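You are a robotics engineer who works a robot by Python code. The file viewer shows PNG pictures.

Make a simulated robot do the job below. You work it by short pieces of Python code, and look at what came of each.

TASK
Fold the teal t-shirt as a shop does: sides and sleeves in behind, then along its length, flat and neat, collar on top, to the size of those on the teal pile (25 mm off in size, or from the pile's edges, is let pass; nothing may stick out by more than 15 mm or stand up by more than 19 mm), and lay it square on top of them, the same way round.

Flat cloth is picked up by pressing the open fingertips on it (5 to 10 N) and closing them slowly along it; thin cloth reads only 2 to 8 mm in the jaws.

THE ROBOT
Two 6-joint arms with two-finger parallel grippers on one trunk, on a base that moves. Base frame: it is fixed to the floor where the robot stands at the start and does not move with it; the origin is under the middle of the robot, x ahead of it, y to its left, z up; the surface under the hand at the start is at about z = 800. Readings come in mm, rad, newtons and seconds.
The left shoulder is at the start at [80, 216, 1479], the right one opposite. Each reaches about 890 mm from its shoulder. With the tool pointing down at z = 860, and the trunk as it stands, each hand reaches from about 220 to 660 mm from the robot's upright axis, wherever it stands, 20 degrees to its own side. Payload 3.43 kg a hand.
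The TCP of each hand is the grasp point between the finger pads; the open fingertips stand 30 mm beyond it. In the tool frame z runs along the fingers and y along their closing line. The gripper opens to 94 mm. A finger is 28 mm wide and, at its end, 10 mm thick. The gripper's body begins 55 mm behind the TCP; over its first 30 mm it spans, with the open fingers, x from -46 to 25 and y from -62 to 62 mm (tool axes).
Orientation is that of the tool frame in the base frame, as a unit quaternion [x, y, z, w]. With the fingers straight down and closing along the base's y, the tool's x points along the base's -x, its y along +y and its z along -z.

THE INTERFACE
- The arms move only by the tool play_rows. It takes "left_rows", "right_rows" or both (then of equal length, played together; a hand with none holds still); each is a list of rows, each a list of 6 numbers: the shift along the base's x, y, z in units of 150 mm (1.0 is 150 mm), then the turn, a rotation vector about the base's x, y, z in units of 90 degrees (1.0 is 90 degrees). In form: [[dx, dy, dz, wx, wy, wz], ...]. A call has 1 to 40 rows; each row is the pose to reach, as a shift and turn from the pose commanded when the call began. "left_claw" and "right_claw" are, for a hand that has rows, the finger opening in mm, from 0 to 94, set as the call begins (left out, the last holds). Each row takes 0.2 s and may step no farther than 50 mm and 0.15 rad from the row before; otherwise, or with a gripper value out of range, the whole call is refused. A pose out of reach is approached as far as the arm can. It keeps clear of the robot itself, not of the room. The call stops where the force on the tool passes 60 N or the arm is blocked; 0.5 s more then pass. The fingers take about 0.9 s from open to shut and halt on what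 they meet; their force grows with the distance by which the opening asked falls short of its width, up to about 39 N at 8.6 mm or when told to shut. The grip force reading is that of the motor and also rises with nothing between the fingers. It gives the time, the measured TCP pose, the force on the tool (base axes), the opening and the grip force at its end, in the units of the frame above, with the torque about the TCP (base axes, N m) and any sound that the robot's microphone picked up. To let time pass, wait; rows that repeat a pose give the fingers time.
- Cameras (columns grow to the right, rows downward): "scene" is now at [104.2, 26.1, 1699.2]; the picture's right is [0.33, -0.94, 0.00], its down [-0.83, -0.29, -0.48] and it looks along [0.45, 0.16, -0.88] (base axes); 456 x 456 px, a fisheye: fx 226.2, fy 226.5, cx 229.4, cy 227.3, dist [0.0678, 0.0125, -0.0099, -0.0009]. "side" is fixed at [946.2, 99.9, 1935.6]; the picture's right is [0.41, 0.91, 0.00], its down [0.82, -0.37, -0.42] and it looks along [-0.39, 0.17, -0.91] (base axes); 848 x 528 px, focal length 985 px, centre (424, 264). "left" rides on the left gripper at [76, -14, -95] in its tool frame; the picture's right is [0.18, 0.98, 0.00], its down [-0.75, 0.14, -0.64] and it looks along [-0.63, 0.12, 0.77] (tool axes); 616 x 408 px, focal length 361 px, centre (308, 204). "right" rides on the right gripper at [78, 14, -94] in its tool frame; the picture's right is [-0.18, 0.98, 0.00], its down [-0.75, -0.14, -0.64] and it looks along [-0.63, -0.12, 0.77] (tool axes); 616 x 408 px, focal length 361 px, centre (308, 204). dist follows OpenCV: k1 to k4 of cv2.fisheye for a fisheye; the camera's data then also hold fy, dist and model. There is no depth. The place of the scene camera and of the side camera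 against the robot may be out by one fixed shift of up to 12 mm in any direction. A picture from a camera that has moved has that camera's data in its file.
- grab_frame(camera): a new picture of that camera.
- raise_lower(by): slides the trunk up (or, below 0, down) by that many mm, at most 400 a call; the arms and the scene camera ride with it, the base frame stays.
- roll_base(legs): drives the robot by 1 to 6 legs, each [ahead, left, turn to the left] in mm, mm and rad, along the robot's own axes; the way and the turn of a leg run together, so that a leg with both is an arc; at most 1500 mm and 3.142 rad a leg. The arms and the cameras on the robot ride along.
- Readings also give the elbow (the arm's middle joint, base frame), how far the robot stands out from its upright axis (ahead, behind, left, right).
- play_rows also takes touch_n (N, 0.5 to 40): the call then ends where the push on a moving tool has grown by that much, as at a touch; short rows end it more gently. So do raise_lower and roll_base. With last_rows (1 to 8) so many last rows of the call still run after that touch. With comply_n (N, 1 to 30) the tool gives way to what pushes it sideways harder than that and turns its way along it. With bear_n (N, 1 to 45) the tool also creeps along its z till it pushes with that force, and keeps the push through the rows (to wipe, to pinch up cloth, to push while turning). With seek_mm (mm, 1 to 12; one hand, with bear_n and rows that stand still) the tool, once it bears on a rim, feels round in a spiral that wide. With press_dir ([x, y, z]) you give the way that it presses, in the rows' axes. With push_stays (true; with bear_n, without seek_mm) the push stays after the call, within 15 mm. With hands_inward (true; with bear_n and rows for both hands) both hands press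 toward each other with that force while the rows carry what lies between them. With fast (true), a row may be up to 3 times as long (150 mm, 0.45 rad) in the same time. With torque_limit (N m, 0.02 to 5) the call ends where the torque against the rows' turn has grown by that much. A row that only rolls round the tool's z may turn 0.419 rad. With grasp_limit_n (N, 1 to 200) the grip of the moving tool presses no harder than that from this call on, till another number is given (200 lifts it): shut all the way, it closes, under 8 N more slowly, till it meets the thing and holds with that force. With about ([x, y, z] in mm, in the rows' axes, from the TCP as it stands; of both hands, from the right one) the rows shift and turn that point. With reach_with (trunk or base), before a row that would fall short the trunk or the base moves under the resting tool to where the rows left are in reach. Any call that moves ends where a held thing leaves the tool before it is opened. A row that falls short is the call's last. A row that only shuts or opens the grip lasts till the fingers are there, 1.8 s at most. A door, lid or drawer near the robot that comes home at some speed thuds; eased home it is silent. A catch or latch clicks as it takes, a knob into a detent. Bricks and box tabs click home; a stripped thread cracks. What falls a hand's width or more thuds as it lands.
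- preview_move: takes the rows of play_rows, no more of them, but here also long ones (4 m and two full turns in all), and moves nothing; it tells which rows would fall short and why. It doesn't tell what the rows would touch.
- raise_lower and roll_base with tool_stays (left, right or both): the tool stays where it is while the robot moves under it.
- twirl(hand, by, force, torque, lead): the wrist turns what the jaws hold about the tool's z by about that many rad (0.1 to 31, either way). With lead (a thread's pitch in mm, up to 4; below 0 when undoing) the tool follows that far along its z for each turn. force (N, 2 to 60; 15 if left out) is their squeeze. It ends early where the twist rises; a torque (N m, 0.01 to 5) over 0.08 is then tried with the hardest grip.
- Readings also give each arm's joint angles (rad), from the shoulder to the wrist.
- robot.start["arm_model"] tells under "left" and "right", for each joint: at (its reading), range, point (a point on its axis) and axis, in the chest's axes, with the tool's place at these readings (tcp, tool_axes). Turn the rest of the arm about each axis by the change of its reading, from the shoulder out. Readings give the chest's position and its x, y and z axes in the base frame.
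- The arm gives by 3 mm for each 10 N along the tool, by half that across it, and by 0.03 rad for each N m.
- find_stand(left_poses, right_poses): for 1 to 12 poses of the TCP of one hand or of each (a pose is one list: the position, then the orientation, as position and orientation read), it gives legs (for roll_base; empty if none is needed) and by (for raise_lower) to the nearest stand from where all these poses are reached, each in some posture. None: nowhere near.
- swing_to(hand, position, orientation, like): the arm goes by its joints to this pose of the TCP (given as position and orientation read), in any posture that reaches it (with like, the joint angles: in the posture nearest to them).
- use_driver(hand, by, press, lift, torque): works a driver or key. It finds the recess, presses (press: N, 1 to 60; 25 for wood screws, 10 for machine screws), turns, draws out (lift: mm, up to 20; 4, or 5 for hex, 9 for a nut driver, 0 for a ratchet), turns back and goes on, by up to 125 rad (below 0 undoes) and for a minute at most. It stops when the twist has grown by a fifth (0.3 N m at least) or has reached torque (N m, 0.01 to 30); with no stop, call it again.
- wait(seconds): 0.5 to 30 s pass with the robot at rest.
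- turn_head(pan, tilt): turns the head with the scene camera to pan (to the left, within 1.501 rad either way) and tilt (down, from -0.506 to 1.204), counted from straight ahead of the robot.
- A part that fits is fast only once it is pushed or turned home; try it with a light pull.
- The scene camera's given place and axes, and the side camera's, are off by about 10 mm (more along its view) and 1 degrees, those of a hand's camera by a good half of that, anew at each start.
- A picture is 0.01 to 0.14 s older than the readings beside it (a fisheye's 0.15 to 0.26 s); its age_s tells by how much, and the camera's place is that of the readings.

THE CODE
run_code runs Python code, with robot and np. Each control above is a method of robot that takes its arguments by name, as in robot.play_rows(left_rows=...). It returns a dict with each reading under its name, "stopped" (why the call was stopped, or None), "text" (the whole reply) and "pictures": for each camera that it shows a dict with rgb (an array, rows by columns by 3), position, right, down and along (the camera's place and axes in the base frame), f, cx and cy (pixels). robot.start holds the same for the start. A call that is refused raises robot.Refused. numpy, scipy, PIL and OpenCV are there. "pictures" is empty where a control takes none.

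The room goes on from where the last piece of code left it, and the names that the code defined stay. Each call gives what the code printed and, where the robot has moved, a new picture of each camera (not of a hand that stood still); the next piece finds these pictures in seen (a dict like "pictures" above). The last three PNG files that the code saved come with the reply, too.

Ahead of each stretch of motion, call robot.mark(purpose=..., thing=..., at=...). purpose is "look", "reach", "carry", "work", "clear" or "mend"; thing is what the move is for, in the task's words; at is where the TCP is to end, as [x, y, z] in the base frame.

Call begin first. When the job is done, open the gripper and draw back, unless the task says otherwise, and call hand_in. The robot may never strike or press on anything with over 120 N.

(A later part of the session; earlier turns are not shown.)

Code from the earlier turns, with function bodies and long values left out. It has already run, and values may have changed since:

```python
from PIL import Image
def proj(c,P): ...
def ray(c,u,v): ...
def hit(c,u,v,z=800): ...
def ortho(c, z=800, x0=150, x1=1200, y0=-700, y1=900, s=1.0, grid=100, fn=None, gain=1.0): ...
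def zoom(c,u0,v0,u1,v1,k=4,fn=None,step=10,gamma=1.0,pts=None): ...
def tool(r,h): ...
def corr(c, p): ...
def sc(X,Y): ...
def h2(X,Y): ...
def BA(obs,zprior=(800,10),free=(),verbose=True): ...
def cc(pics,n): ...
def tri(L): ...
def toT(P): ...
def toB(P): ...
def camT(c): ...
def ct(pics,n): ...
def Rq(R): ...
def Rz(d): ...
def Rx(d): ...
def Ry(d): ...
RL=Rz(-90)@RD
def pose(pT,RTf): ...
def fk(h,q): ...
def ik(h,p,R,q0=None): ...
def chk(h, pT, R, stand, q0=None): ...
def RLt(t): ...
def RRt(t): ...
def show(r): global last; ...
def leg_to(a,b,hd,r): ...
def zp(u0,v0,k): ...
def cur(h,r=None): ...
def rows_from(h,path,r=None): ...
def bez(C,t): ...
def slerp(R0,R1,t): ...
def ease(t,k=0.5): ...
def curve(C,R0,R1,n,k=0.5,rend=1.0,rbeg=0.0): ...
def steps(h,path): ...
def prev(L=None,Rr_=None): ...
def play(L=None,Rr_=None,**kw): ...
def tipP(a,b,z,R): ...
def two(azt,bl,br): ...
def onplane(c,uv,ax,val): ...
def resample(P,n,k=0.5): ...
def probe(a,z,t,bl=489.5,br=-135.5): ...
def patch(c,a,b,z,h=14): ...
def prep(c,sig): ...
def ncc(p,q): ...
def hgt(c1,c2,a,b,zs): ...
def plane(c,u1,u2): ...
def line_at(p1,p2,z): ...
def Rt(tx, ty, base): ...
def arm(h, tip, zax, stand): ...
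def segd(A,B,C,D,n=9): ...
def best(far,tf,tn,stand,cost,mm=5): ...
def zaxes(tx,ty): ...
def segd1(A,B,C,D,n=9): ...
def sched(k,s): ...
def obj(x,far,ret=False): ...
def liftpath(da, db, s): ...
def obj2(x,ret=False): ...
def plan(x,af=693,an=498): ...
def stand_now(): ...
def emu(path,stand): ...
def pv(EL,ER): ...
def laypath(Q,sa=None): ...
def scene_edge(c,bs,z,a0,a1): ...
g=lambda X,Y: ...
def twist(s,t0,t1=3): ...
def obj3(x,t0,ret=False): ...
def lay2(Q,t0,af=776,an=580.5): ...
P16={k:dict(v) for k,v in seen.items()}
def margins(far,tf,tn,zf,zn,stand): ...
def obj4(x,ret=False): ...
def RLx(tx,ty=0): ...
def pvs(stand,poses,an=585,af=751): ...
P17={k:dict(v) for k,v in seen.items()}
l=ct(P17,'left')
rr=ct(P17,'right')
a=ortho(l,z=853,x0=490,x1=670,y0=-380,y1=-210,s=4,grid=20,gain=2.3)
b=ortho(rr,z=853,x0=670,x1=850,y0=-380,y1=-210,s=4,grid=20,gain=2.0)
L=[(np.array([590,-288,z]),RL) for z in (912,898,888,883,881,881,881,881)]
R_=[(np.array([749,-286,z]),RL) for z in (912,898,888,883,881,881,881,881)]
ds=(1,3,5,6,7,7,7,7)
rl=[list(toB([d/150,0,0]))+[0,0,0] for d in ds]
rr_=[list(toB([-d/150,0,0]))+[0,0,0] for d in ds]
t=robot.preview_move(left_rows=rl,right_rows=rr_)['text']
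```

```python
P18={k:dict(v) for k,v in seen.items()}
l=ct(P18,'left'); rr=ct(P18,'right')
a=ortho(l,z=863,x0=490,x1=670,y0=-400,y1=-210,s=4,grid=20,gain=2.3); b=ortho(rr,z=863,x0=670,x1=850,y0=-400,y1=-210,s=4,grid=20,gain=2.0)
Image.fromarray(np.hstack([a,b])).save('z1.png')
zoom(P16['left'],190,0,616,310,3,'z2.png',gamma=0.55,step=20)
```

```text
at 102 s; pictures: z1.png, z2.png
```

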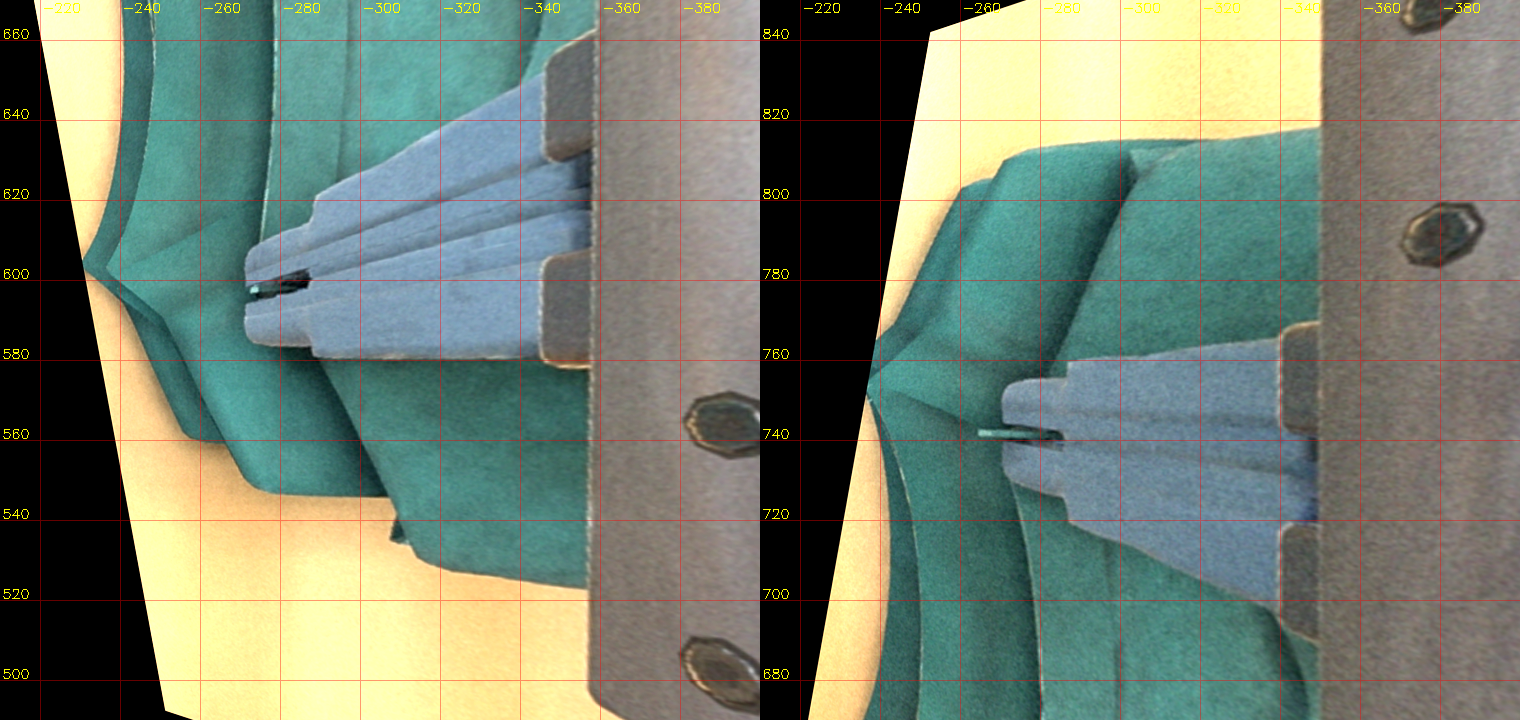

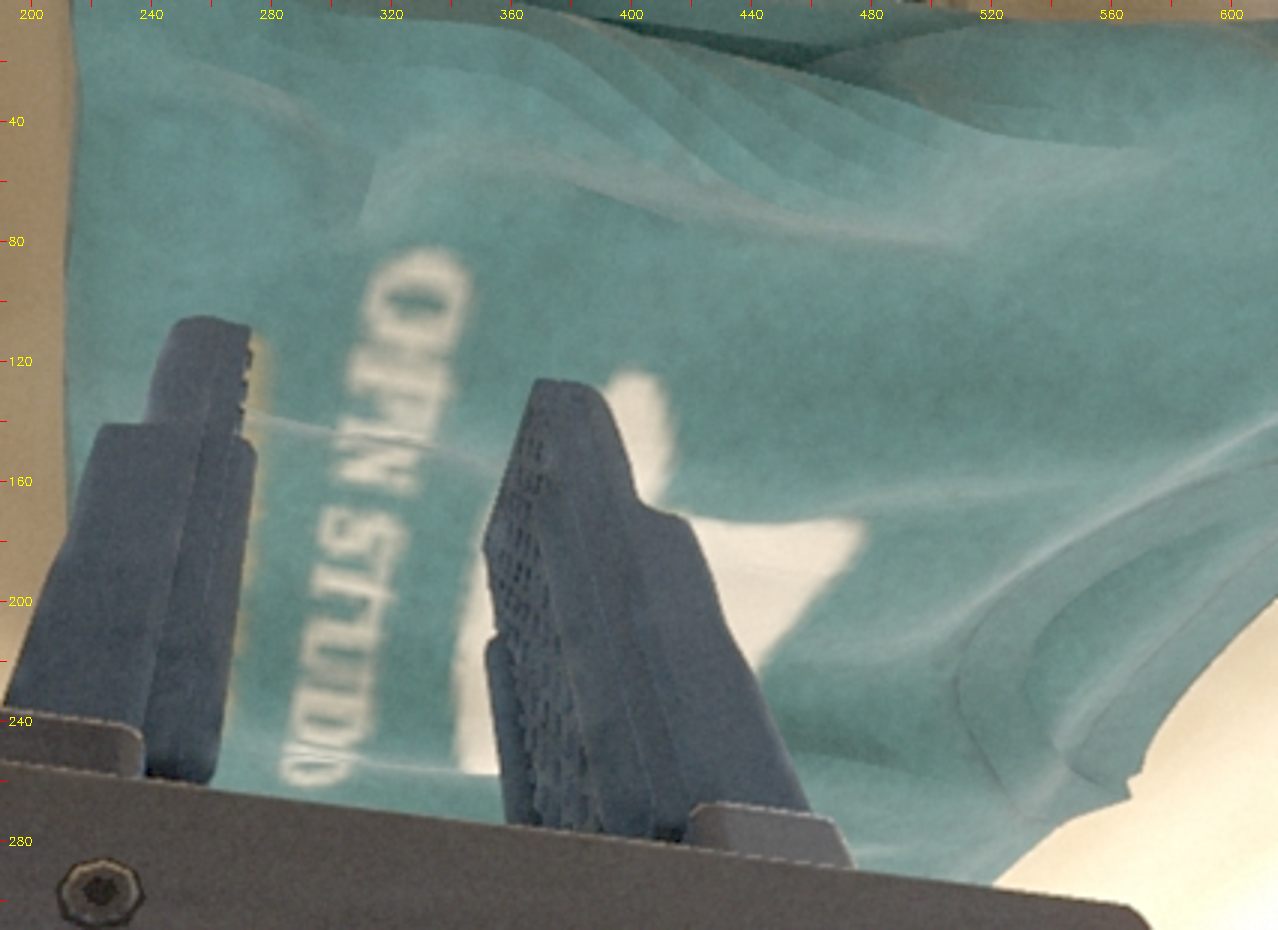

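```python
n=10; s=np.array([ease(i/n,0.6) for i in range(1,n+1)])
Bz=np.array([bez([[-287,860],[-285,950],[-200,1025]],t) for t in s])
L=[tipP(596.5,Bz[i,0]-1,Bz[i,1],RLx(42*s[i],6*s[i])) for i in range(n)]
R_=[tipP(742,Bz[i,0]+1,Bz[i,1],RLx(42*s[i],-3*s[i])) for i in range(n)]
print(steps('left',L),steps('right',R_))
t=robot.preview_move(left_rows=rows_from('left',L),right_rows=rows_from('right',R_))['text']; print(t)
if 'every row' in t:
    robot.mark(purpose='mend',thing='teal t-shirt, draw the length fold open',at=list(toB(R_[-1][0])))
    r=play(L,R_,left_claw=0,right_claw=0,grasp_limit_n=200)
```

```text
[22.228  0.095] [22.233  0.095]
every row is in reach
t 105.0 stopped None
left T [ 593.6 -220.6 1044.7] zax [ 0.1   0.67 -0.74] F [ 1.7 -0.2 -2.2] gap 2.9 grip 39.2 q [-0.841, 0.651, 0.0, 1.396, -0.812, -1.957, -1.749]
right T [ 743.5 -218.8 1042.7] zax [-0.05  0.66 -0.75] F [-1.5 -2.3 -1.5] gap 2.7 grip 38.3 q [0.159, 0.572, 0.0, 1.534, 0.674, -1.733, 2.271]
base T [  98.9 -463.6] head 35.95 chest z 1350.1
at 105 s; pictures: scene, right, left, side
```

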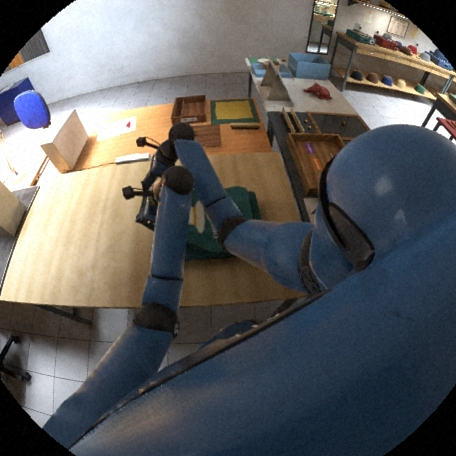

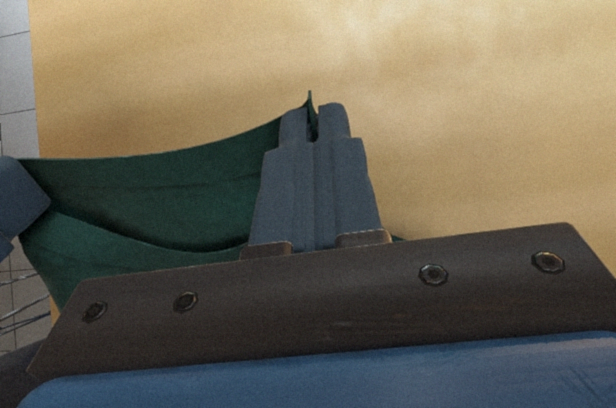

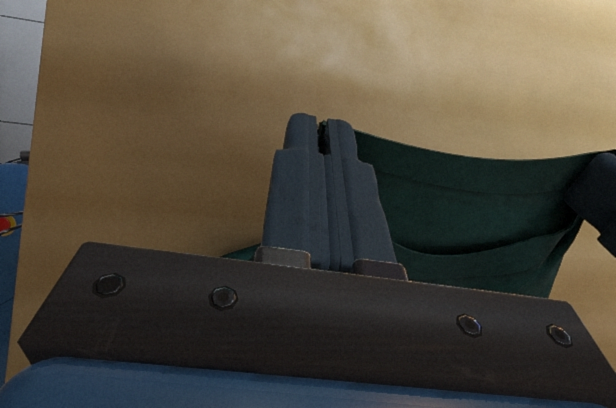

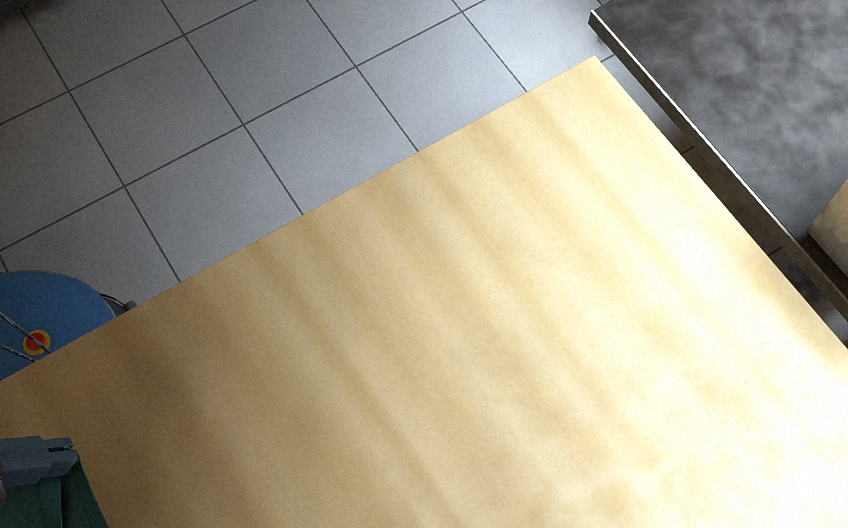

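```python
robot.mark(purpose='mend',thing='teal t-shirt, draw the length fold open onto the table',at=list(toB([700,290,1043])))
s_=stand_now(); r=robot.roll_base(legs=[leg_to(s_[0]-40,s_[1]+510,s_[3],last)]); show(r)
```

```text
t 108.7 stopped None
left T [ 548.4  297.3 1044.6] zax [ 0.1   0.67 -0.74] F [-0.1  1.8 -1.2] gap 2.9 grip 38.8 q [-0.841, 0.651, 0.0, 1.396, -0.812, -1.957, -1.749]
right T [ 697.9  299.5 1042.2] zax [-0.05  0.66 -0.75] F [-0.9 -1.1 -2. ] gap 2.7 grip 39.1 q [0.159, 0.571, 0.0, 1.536, 0.674, -1.731, 2.271]
base T [56. 53.] head 36.29 chest z 1350.1
at 109 s; pictures: scene, right, left, side
```

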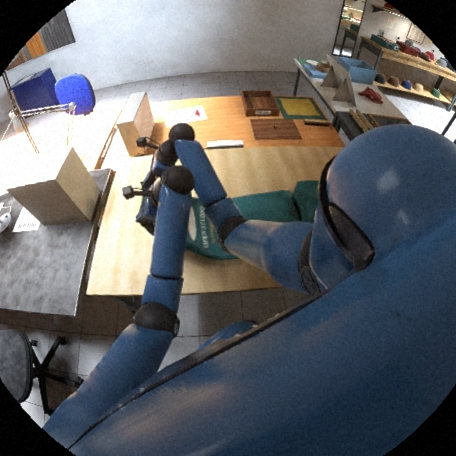

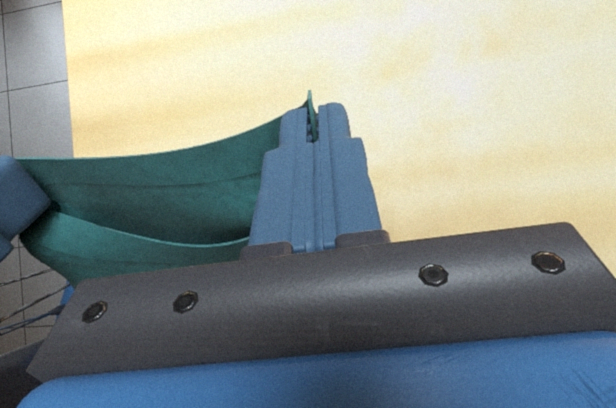

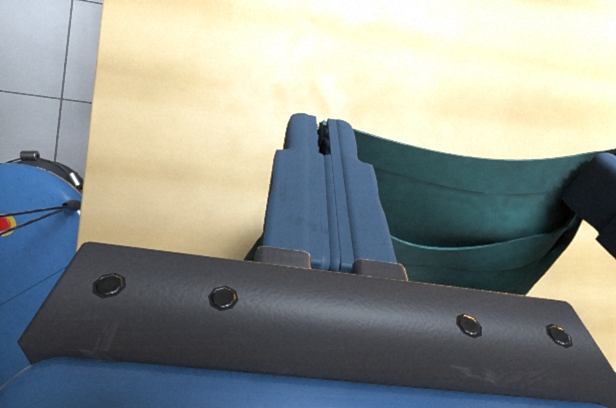

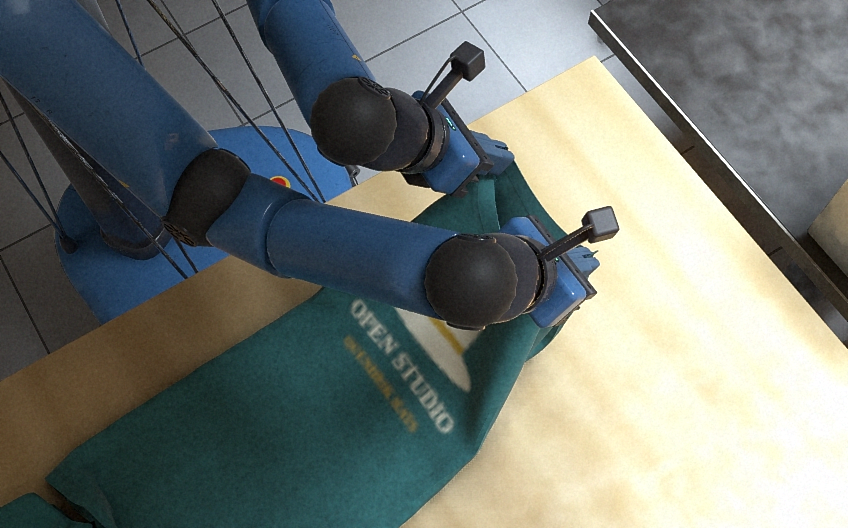

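```python
def tipof(h):
    p,R=cur(h); return p+30*R[:,2]
tl,tr=tipof('left'),tipof('right'); print(tl,tr)
n=12; s=np.array([ease(i/n,0.6) for i in range(1,n+1)])
for db in (150,130,110):
    L=[tipP(tl[0],tl[1]+db*t,tl[2]+(818-tl[2])*t,RLx(42-7*t,6*(1-t))) for t in s]
    R_=[tipP(tr[0],tr[1]+db*t,tr[2]+(818-tr[2])*t,RLx(42-7*t,-3*(1-t))) for t in s]
    t=robot.preview_move(left_rows=rows_from('left',L),right_rows=rows_from('right',R_))['text']; print(db,t[:150])
    if 'every row' in t: break
if 'every row' in t:
    robot.mark(purpose='mend',thing='teal t-shirt, lay the strip out on the table',at=list(toB([697,520,843])))
    r=play(L,R_)
    s_=stand_now(); r=robot.roll_base(legs=[leg_to(s_[0],s_[1]+535-tipof('left')[1],s_[3],last)]); show(r)
```

```text
[ 551.341  317.225 1022.392] [ 696.225  319.368 1019.791]
150 right hand would fall short: row 11, 12 (row 11: the arm is stretched; short by 3.0 mm and 0.0 rad; the last pose is in reach with the trunk moved by 
130 every row is in reach
t 112.0 stopped None
left T [550.7 429.  843.2] zax [ 0.    0.57 -0.82] F [ 1.1 -0.3 -2.2] gap 2.9 grip 38.4 q [-0.564, 0.648, 0.0, 0.812, -0.616, -1.436, -1.56]
right T [695.8 431.  843.4] zax [ 0.    0.57 -0.82] F [-0.1 -1.  -1. ] gap 2.7 grip 39.5 q [-0.08, 0.902, 0.0, 0.319, 0.593, -0.883, 1.979]
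base T [56.  52.9] head 36.29 chest z 1350.1
t 113.8 stopped None
left T [550.1 519.1 842.7] zax [-0.    0.57 -0.82] F [1.1 2.9 0.4] gap 2.9 grip 39.4 q [-0.564, 0.649, 0.0, 0.808, -0.616, -1.436, -1.559]
right T [695.  521.1 842.9] zax [ 0.    0.57 -0.82] F [ 0.3 -0.   1. ] gap 2.7 grip 39.3 q [-0.08, 0.902, 0.0, 0.321, 0.593, -0.883, 1.979]
base T [ 58.7 143.2] head 36.58 chest z 1350.1
at 114 s; pictures: scene, right, left, side
```

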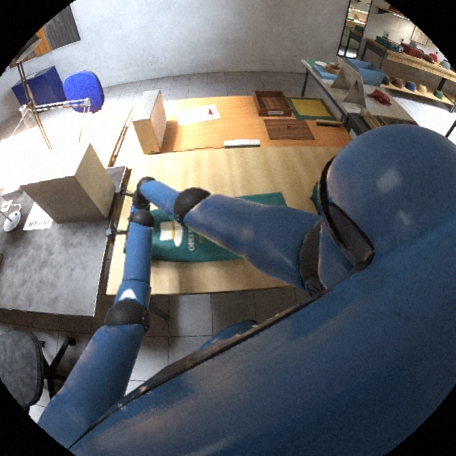

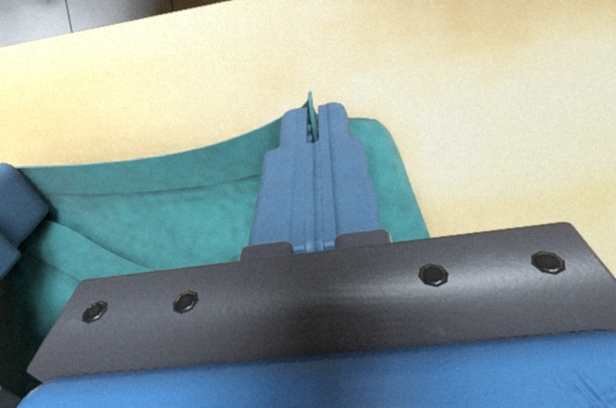

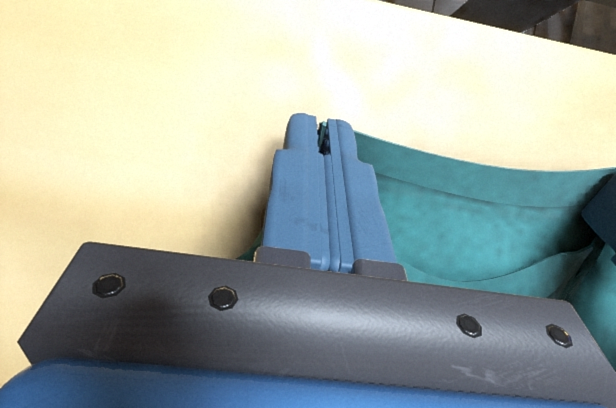

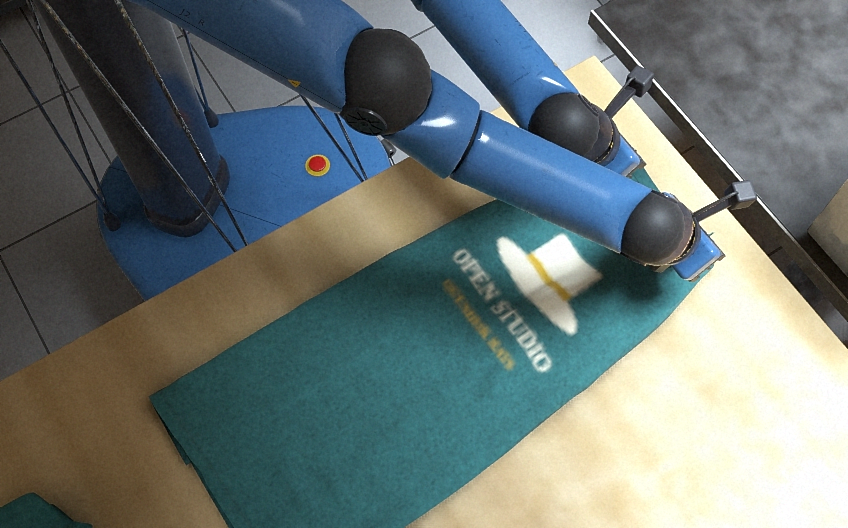

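```python
tl,tr=tipof('left'),tipof('right')
seq=[(0,0,35),(0,1,35),(-1,3,35),(-4,12,34),(-14,32,32),(-35,58,28),(-68,82,23),(-108,100,17),(-150,110,11),(-190,114,6),(-220,115,2),(-235,115,0)]
L=[tipP(tl[0]+db*0.1,tl[1]+db,tl[2]+dz,RLx(tx)) for db,dz,tx in seq]; R_=[tipP(tr[0]-db*0.05,tr[1]+db,tr[2]+dz,RLx(tx)) for db,dz,tx in seq]
print(steps('left',L),steps('right',R_))
t=robot.preview_move(left_rows=rows_from('left',L),right_rows=rows_from('right',R_))['text']; print(t)
if 'every row' in t:
    robot.mark(purpose='clear',thing='teal t-shirt',at=list(toB(R_[-1][0])))
    r=play(L,R_,left_claw=38,right_claw=38)
```

```text
[41.862  0.105] [41.719  0.105]
every row is in reach
t 117.3 stopped None
left T [526.8 300.5 963.4] zax [ 0.  0. -1.] F [-0.4  0.9 -0.6] gap 37.9 grip 0.1 q [-0.749, 0.595, 0.0, 1.403, -0.003, -1.998, -1.459]
right T [707.1 302.5 962.9] zax [ 0.  0. -1.] F [-0.2 -0.9 -0.3] gap 37.6 grip 0.1 q [0.073, 0.606, 0.0, 1.384, 0.002, -1.986, 2.133]
base T [ 58.8 143. ] head 36.58 chest z 1350.1
at 117 s; pictures: scene, right, left, side
```

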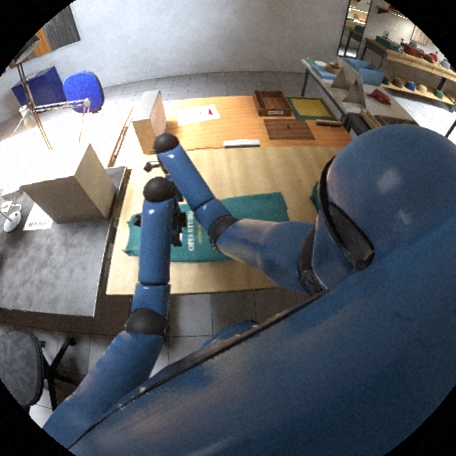

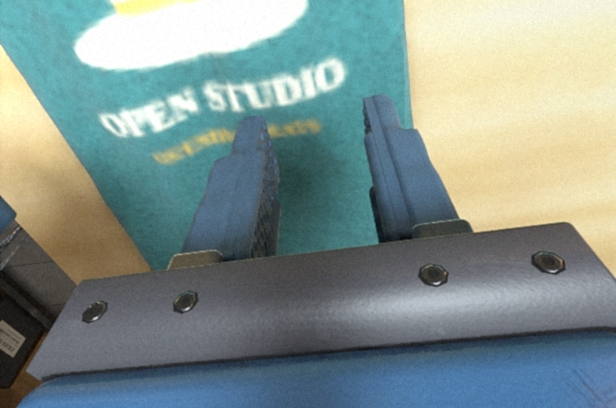

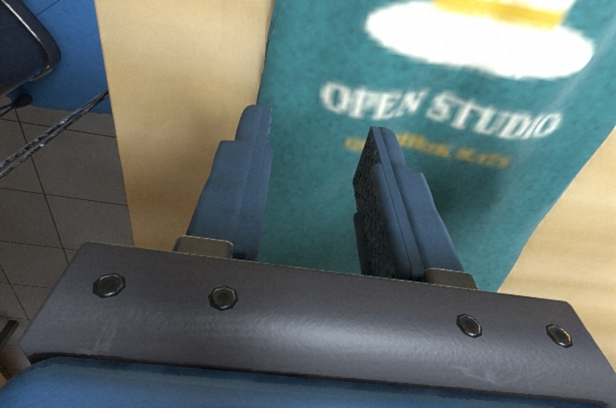

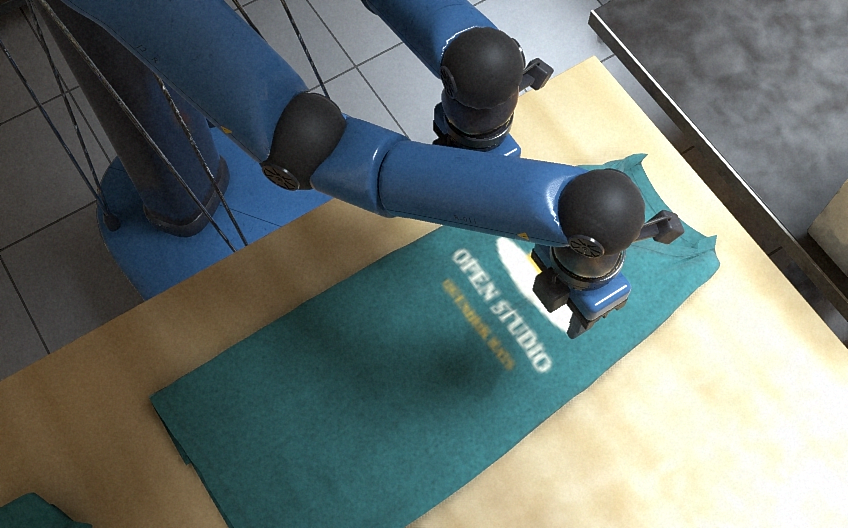

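```python
P19={k:dict(v) for k,v in seen.items()}
ortho(ct(P19,'side'),z=810,x0=400,x1=850,y0=-250,y1=650,s=1.7,grid=50,fn='z1.png');
ortho(ct(P19,'scene'),z=810,x0=400,x1=850,y0=-250,y1=650,s=1.7,grid=50,fn='z2.png');
```

```text
at 117 s; pictures: z1.png, z2.png
```

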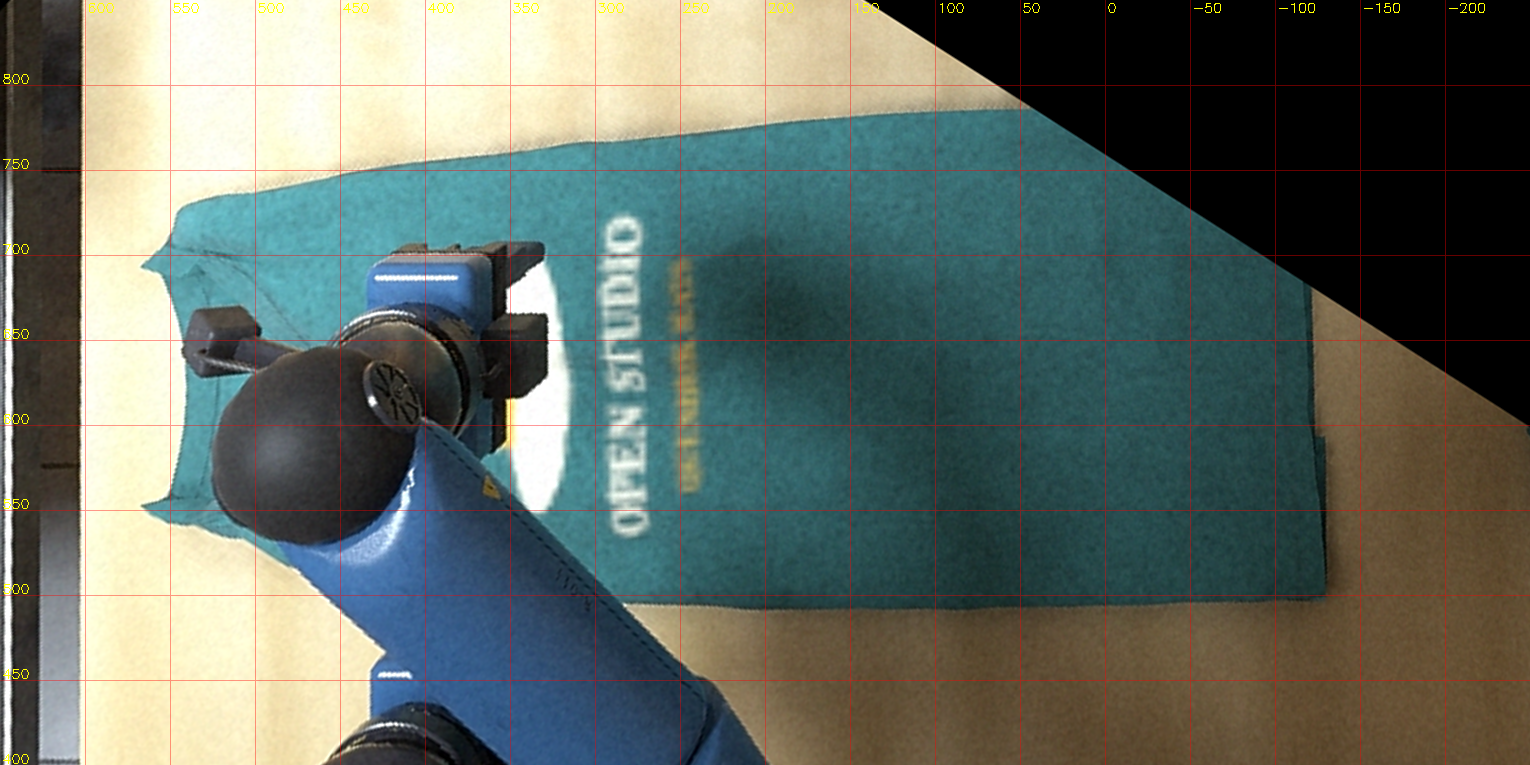

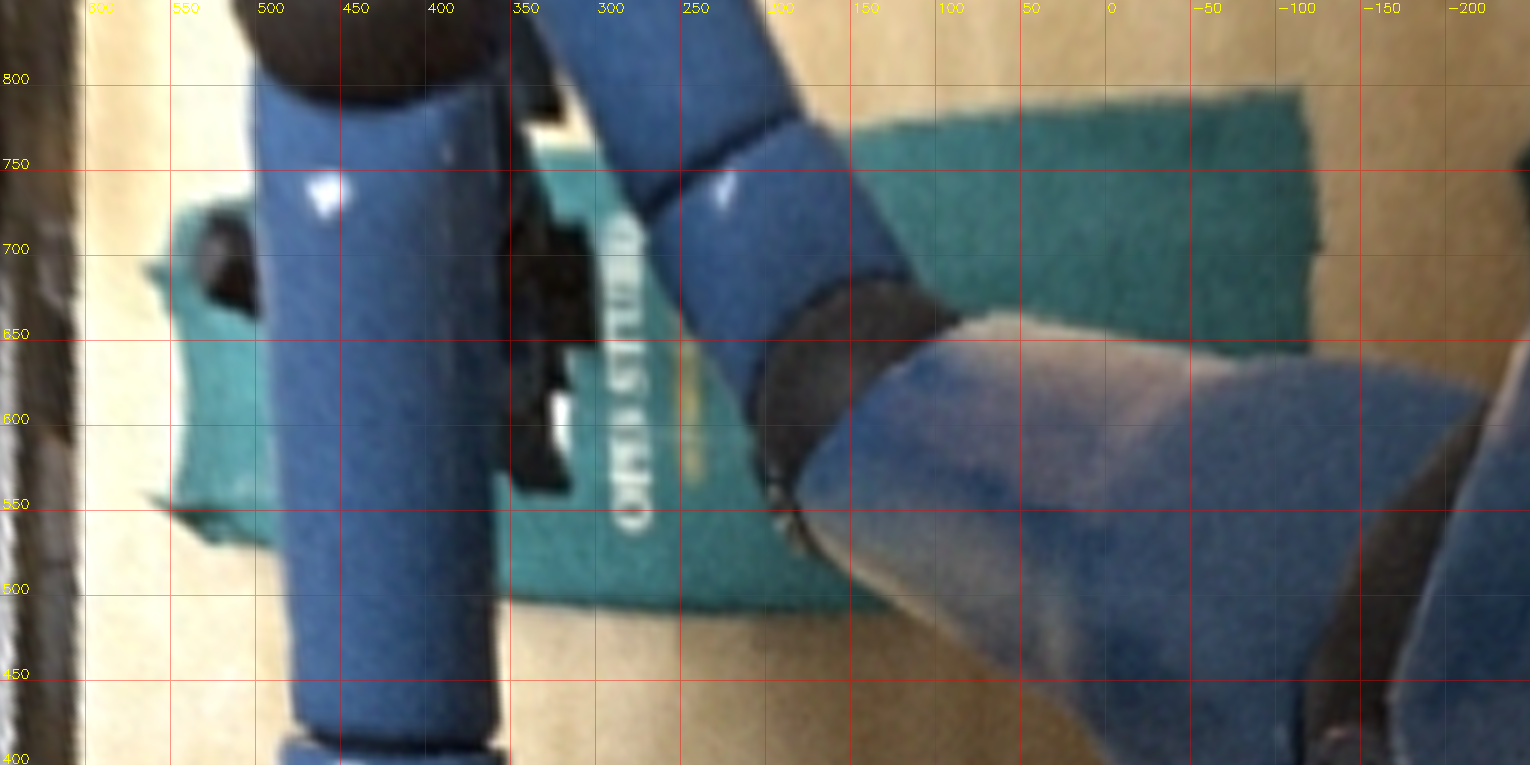

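```python
robot.mark(purpose='mend',thing='teal t-shirt, far edge: to open the side folds',at=list(toB([705,518,834])))
r=robot.roll_base(legs=[leg_to(135,212,0,last)]); show(r)
r=robot.raise_lower(by=1425-last['chest position'][2]); show(r)
pl,Rl=cur('left'); pr,Rr=cur('right')
L=curve([pl,[690,500,1010],[703,518,850]],Rl,RL,16,k=0.5)
R_=curve([pr,[748,-92,980],[748,-92,850]],Rr,RL,16,k=0.5)
print(steps('left',L),steps('right',R_))
t=robot.preview_move(left_rows=rows_from('left',L+[(np.array([703,518,830.]),RL)]),right_rows=rows_from('right',R_+[(np.array([748,-92,830.]),RL)]))['text']; print(t)
if 'every row' in t: r=play(L,R_,left_claw=46,right_claw=46)
```

```text
t 119.3 stopped None
left T [607.5  54.2 963. ] zax [ 0.  0. -1.] F [-1.  -0.2  0.2] gap 37.9 grip 0.1 q [-0.749, 0.595, 0.0, 1.403, -0.003, -1.998, -1.459]
right T [753.  -52.  962.4] zax [ 0.  0. -1.] F [-1.2 -0.3 -1.6] gap 37.6 grip 0.1 q [0.075, 0.606, 0.0, 1.382, 0.003, -1.986, 2.133]
base T [133.4 206.8] head -0.15 chest z 1350.1
t 120.8 stopped None
left T [ 606.6   54.9 1037.6] zax [ 0.  0. -1.] F [ 1.7 -0.2 -0.1] gap 37.9 grip 0.0 q [-0.749, 0.593, 0.0, 1.401, -0.003, -1.995, -1.459]
right T [ 752.2  -51.2 1037. ] zax [ 0.  0. -1.] F [-0.1 -1.4 -0.1] gap 37.6 grip 0.0 q [0.073, 0.606, 0.0, 1.381, 0.002, -1.983, 2.133]
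base T [133.4 206.8] head -0.15 chest z 1425.2
[49.047  0.04 ] [15.901  0.04 ]
left hand would fall short: row 1, 2, 3, 4, 5, 6, 7 (row 1: joint 5 at its end (1 is at the shoulder); short by 12.0 mm and 0.017 rad; another posture of the arm reaches the last pose; with reach_with the robot looks for a place from which the rows are in reach)
at 121 s; pictures: scene, right, left, side
```

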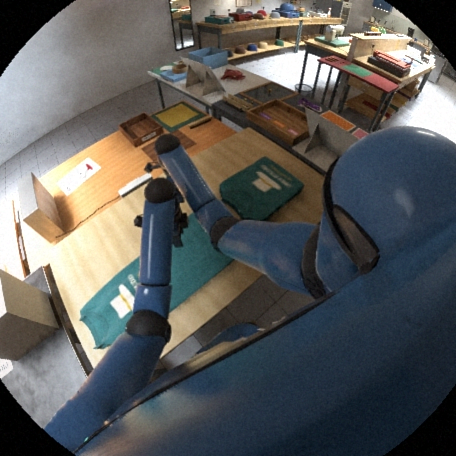

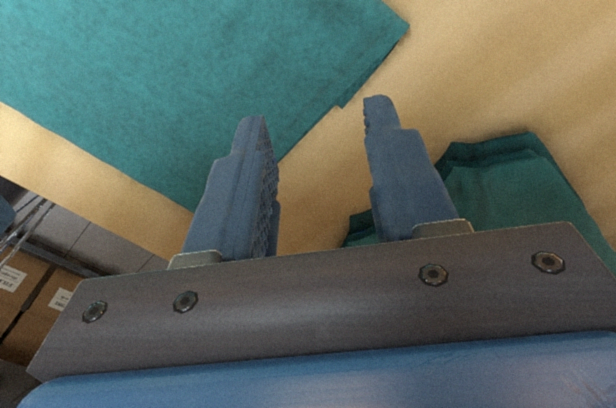

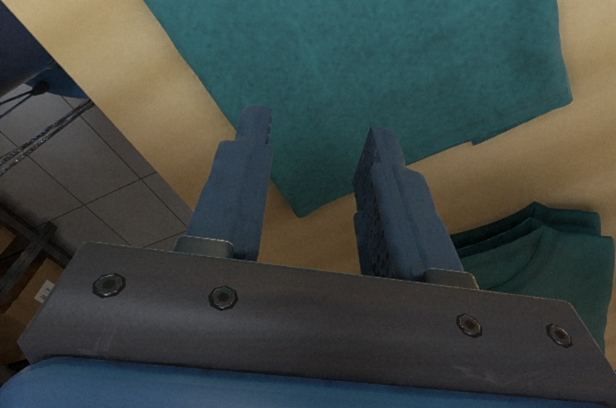

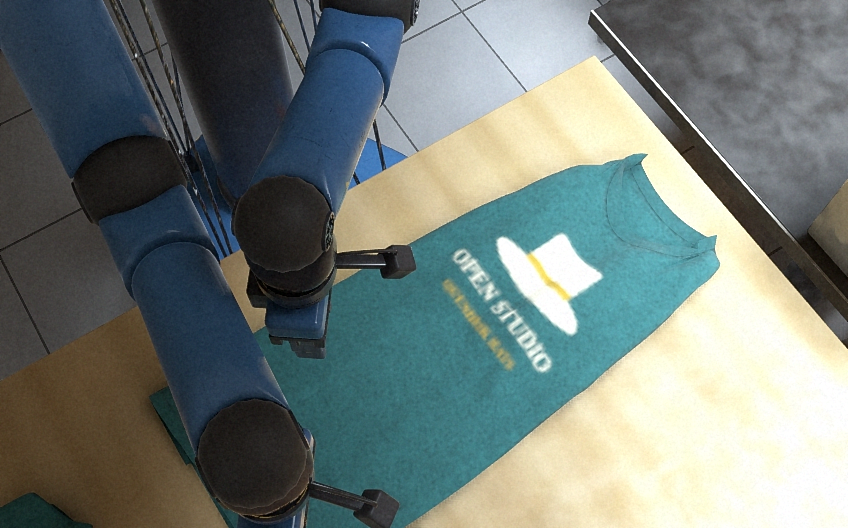

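```python
def pinch(pL,pR,RLh,RRh,z0,shift=0.,f=7,zs=(840,836,834,834,834,834)):
    L=[(np.array([pL[0],pL[1],z]),RLh) for z in zs]; R_=[(np.array([pR[0],pR[1],z]),RRh) for z in zs]
    r=play(L,R_,bear_n=f)
    if min(r['left_ft_force'][2],r['right_ft_force'][2])>4.5:
        rows=[list(toB([shift*d/20/150,0,0]))+[0,0,0] for d in (3,7,11,15,18,20,20,20,20)]
        r=robot.play_rows(left_rows=rows,right_rows=rows,left_claw=0,right_claw=0,bear_n=f,grasp_limit_n=25); show(r)
    else: print('no contact')
L=curve([pl,[650,200,940],[703,518,950],[703,518,848]],Rl,RL,17,k=0.4)
R_=curve([pr,[748,-92,980],[748,-92,848]],Rr,RL,17,k=0.5)
print(steps('left',L),steps('right',R_))
t=robot.preview_move(left_rows=rows_from('left',L+[(np.array([703,518,830.]),RL)]),right_rows=rows_from('right',R_+[(np.array([748,-92,830.]),RL)]))['text']; print(t)
if 'every row' in t and steps('left',L)[0]<50:
    r=play(L,R_,left_claw=46,right_claw=46)
    pinch((703,518),(748,-92),RL,RL,0,zs=(842,838,836,836,836,836))
```

```text
[44.509  0.038] [15.122  0.038]
every row is in reach
t 124.6 stopped None
left T [702.7 518.  848.8] zax [ 0.  0. -1.] F [ 0.1  0.2 -0.2] gap 45.9 grip 0.0 q [0.197, 0.424, 0.0, 1.086, -0.002, -1.51, -1.765]
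right T [748.3 -91.6 849.3] zax [-0.  0. -1.] F [ 0.4  0.4 -0.5] gap 45.8 grip 0.0 q [0.148, 0.611, 0.0, 0.773, 0.002, -1.386, 1.421]
base T [133.4 206.8] head -0.15 chest z 1425.2
t 126.1 stopped None
left T [703.4 518.2 834.5] zax [ 0.01  0.   -1.  ] F [-0.7  0.5  7. ] gap 45.8 grip 0.0 q [0.197, 0.438, 0.0, 1.014, 0.0, -1.447, -1.766]
right T [747.8 -92.8 834.7] zax [ 0.01 -0.   -1.  ] F [-0.9 -0.7  7. ] gap 45.8 grip 0.0 q [0.15, 0.639, 0.0, 0.672, 0.0, -1.307, 1.412]
base T [133.4 206.8] head -0.15 chest z 1425.2
t 129.8 stopped None
left T [703.  518.5 834.2] zax [ 0.01 -0.   -1.  ] F [-1.  1.  7.] gap 4.2 grip 24.8 q [0.201, 0.44, 0.0, 1.011, 0.003, -1.445, -1.766]
right T [748.  -92.1 834.9] zax [ 0. -0. -1.] F [0.5 1.9 7.3] gap 5.0 grip 24.9 q [0.147, 0.644, 0.0, 0.661, -0.005, -1.304, 1.415]
base T [133.4 206.8] head -0.15 chest z 1425.2
at 130 s; pictures: scene, right, left, side
```

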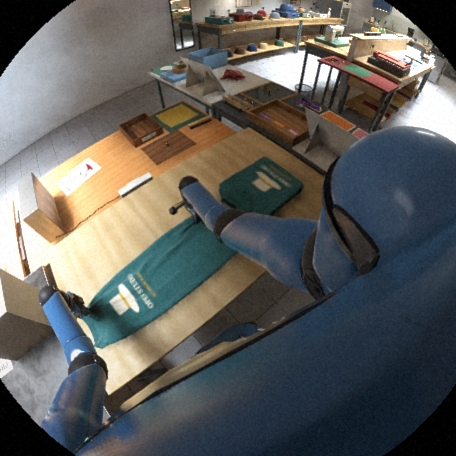

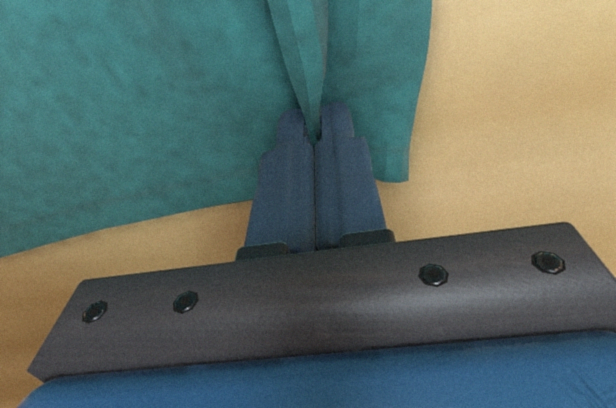

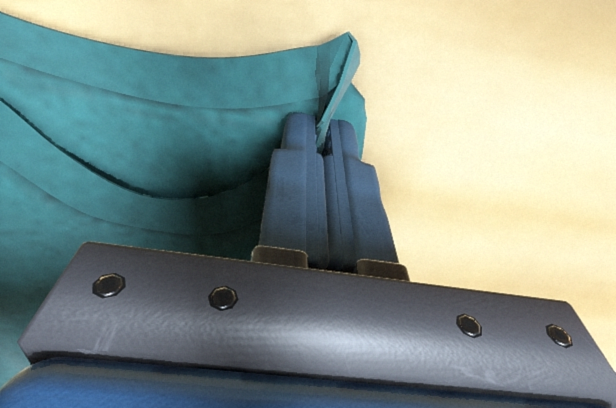

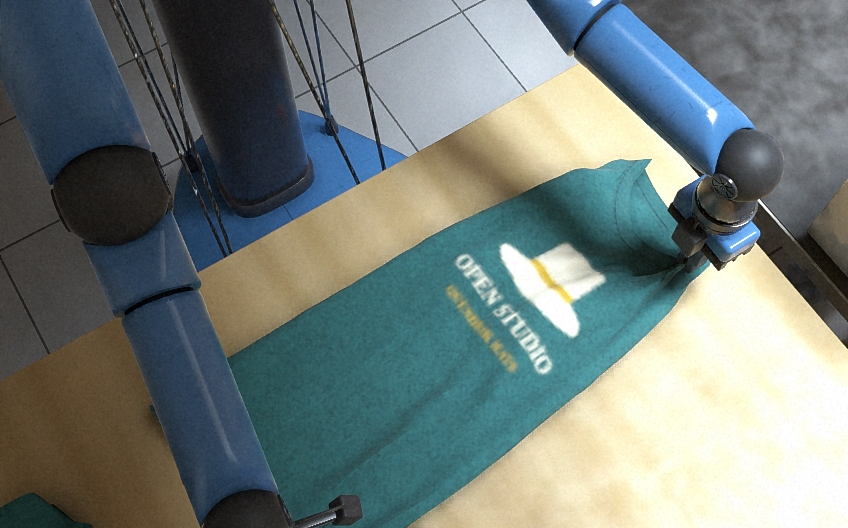

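```python
import inspect
print(stand_now(), cur('left')[0], cur('right')[0])
```

```text
(133.37204494538682, 206.7502784208179, 1425.2, -0.1504782067077213) [703.004 518.507 834.2  ] [747.962 -92.092 834.9  ]
at 130 s; pictures: none, as the robot has not moved
```

```python
P={}
for n in ['scene','side','left','right']:
    g=robot.grab_frame(camera=n)
    P.update(g['pictures'])
print(P.keys())
o=ortho(ct(P,'side'),z=803,x0=300,x1=1150,y0=-750,y1=700,s=0.9,fn='o1.png')
Image.fromarray(P['scene']['rgb']).resize((912,912),Image.LANCZOS).save('sc.png')
Image.fromarray(np.hstack([P['left']['rgb'],P['right']['rgb']])).save('h.png')
```

```text
dict_keys(['scene', 'side', 'left', 'right'])
at 130 s; pictures: o1.png, sc.png, h.png
```

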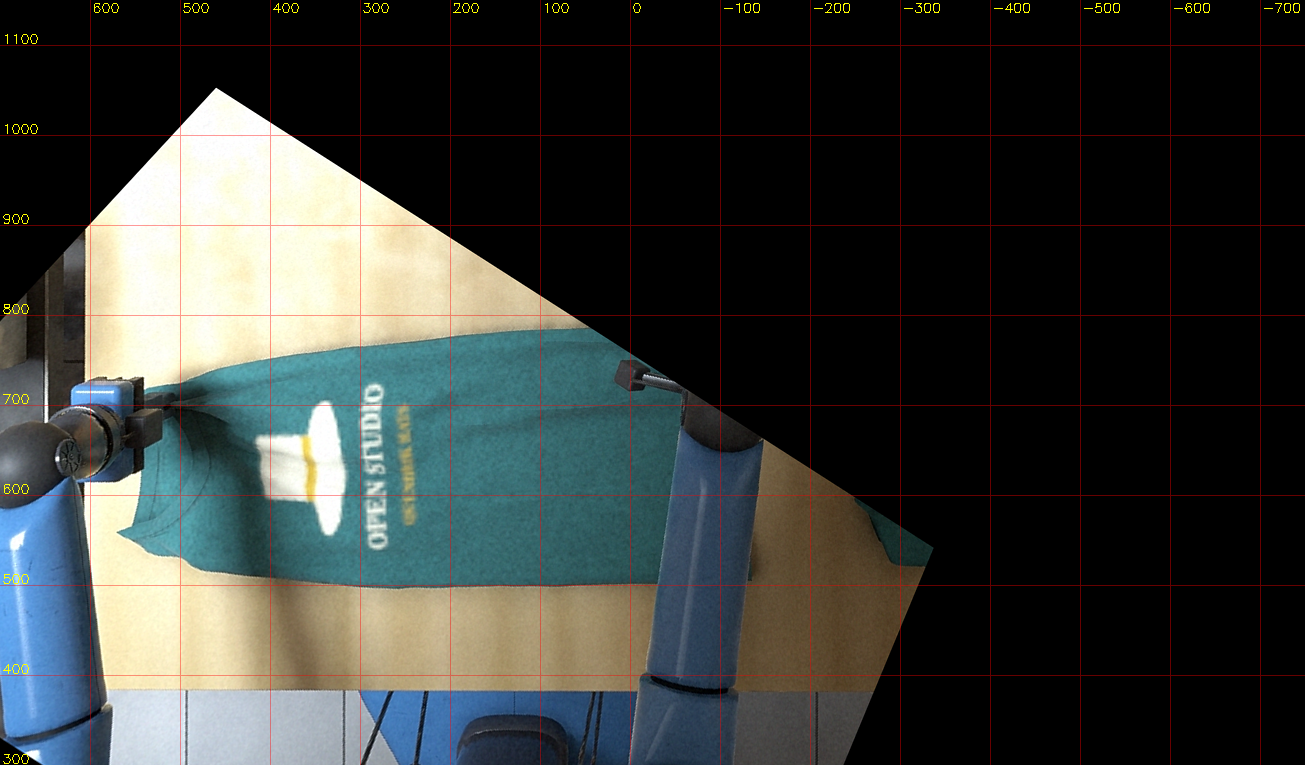

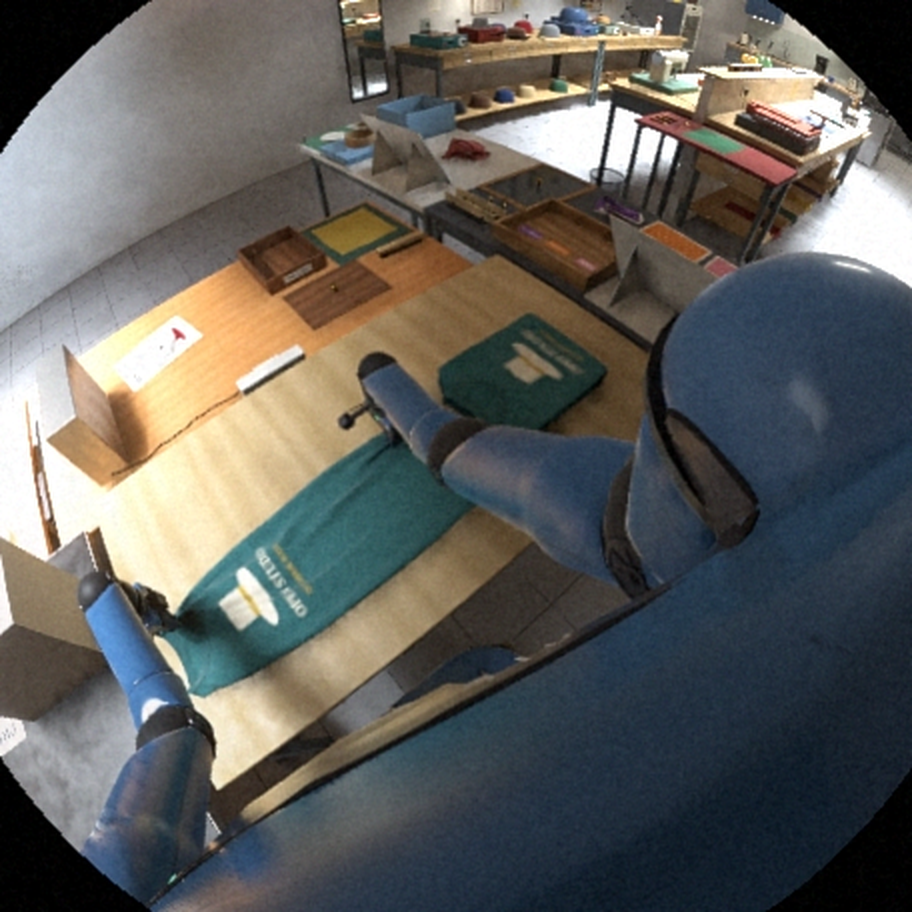

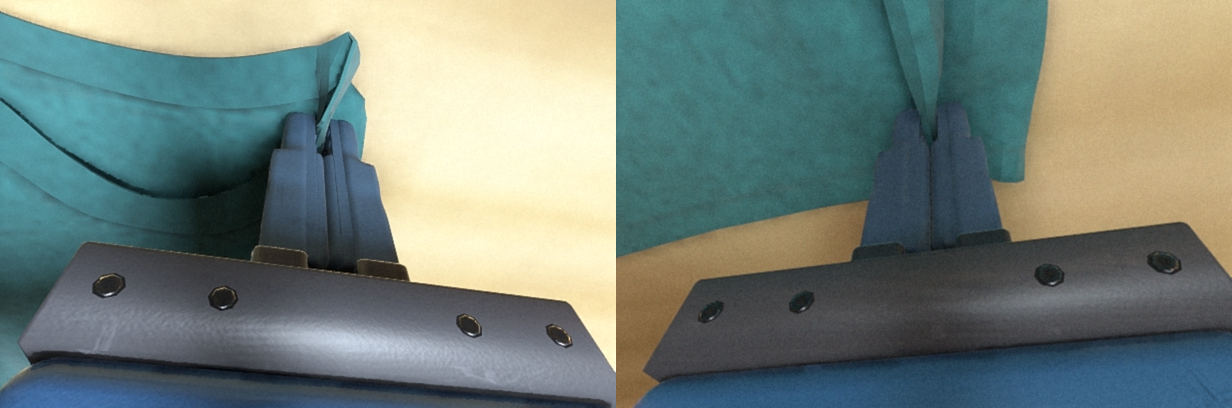

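```python
def pv(L,R_,stand=None):
    if stand is not None: L=emu(L,stand); R_=emu(R_,stand)
    r=robot.preview_move(left_rows=rows_from('left',L),right_rows=rows_from('right',R_))
    print(r['text'][:900]); return r
def twoL(aztL,aztR,bl,br):
    return [tipP(a,bl,z,RLt(t)) for a,z,t in aztL],[tipP(a,br,z,RLt(t)) for a,z,t in aztR]
tl,tr=tipof('left'),tipof('right'); print(tl,tr)
n=12
def bz(C,n,k=0.5): return [bez([np.array(c,float) for c in C],ease(i/n,k)) for i in range(1,n+1)]
AL=bz([(tl[0],tl[2],0),(tl[0]-5,930,12),(640,1040,28),(600,1078,40)],n)
AR=bz([(tr[0],tr[2],0),(tr[0]-10,945,12),(655,1062,28),(600,1101,40)],n)
LL,LR=twoL(AL,AR,518.5,-93)
print(steps('left',LL),steps('right',LR))
pv(LL,LR)
# lowering (relative to the present stand)
BL=bz([(600,1078,40),(540,1040,30),(475,940,14),(470,865,6)],10)
BR=bz([(600,1101,40),(540,1063,30),(475,963,14),(470,888,6)],10)
L2_,R2_=twoL(BL,BR,518.5,-93)
pv(LL+L2_,LR+R2_)
print(last['text'][-900:])
```

```text
[703.252 518.404 804.201] [748.081 -92.228 804.901]
[34.161  0.076] [38.551  0.076]
every row is in reach
every row is in reach
_finger_gap: 4.2
left_grasp_force: 24.8
left_joint angles: [0.201, 0.44, 0.0, 1.011, 0.003, -1.445, -1.766]
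left_elbow: [330.0, 510.0, 1113.0]
right_position: [753.5, 12.9, 834.9]
right_orientation: [0.655, 0.756, 0.0, 0.003]
right_ft_force: [0.2, 1.9, 7.3]
right_mean force: [0.61, 1.84, 7.24]
right_ft_torque: [-0.19, 0.29, -0.03]
right_finger_gap: 5.0
right_grasp_force: 24.9
right_joint angles: [0.147, 0.644, 0.0, 0.661, -0.005, -1.304, 1.415]
right_elbow: [458.0, 18.0, 1158.0]
left joints allow a turn about the tool's z of: [1.222, -4.712]
right joints allow a turn about the tool's z of: [1.571, -4.363]
trunk travel left (down, up): [-757.0, 83.0]
robot x, y, heading: [103.3, 223.3, 0.137]
stands out: [660.0, 370.0, 420.0, 370.0]
chest position: [100.0, 223.9, 1425.2]
chest axes: [[0.991, 0.1336, 0.0017], [-0.1336, 0.991, -0.0002], [-0.0018, -0.0001, 1.0]]
head pan, tilt: [-0.7, 0.998]
at 130 s; pictures: scene, side
```

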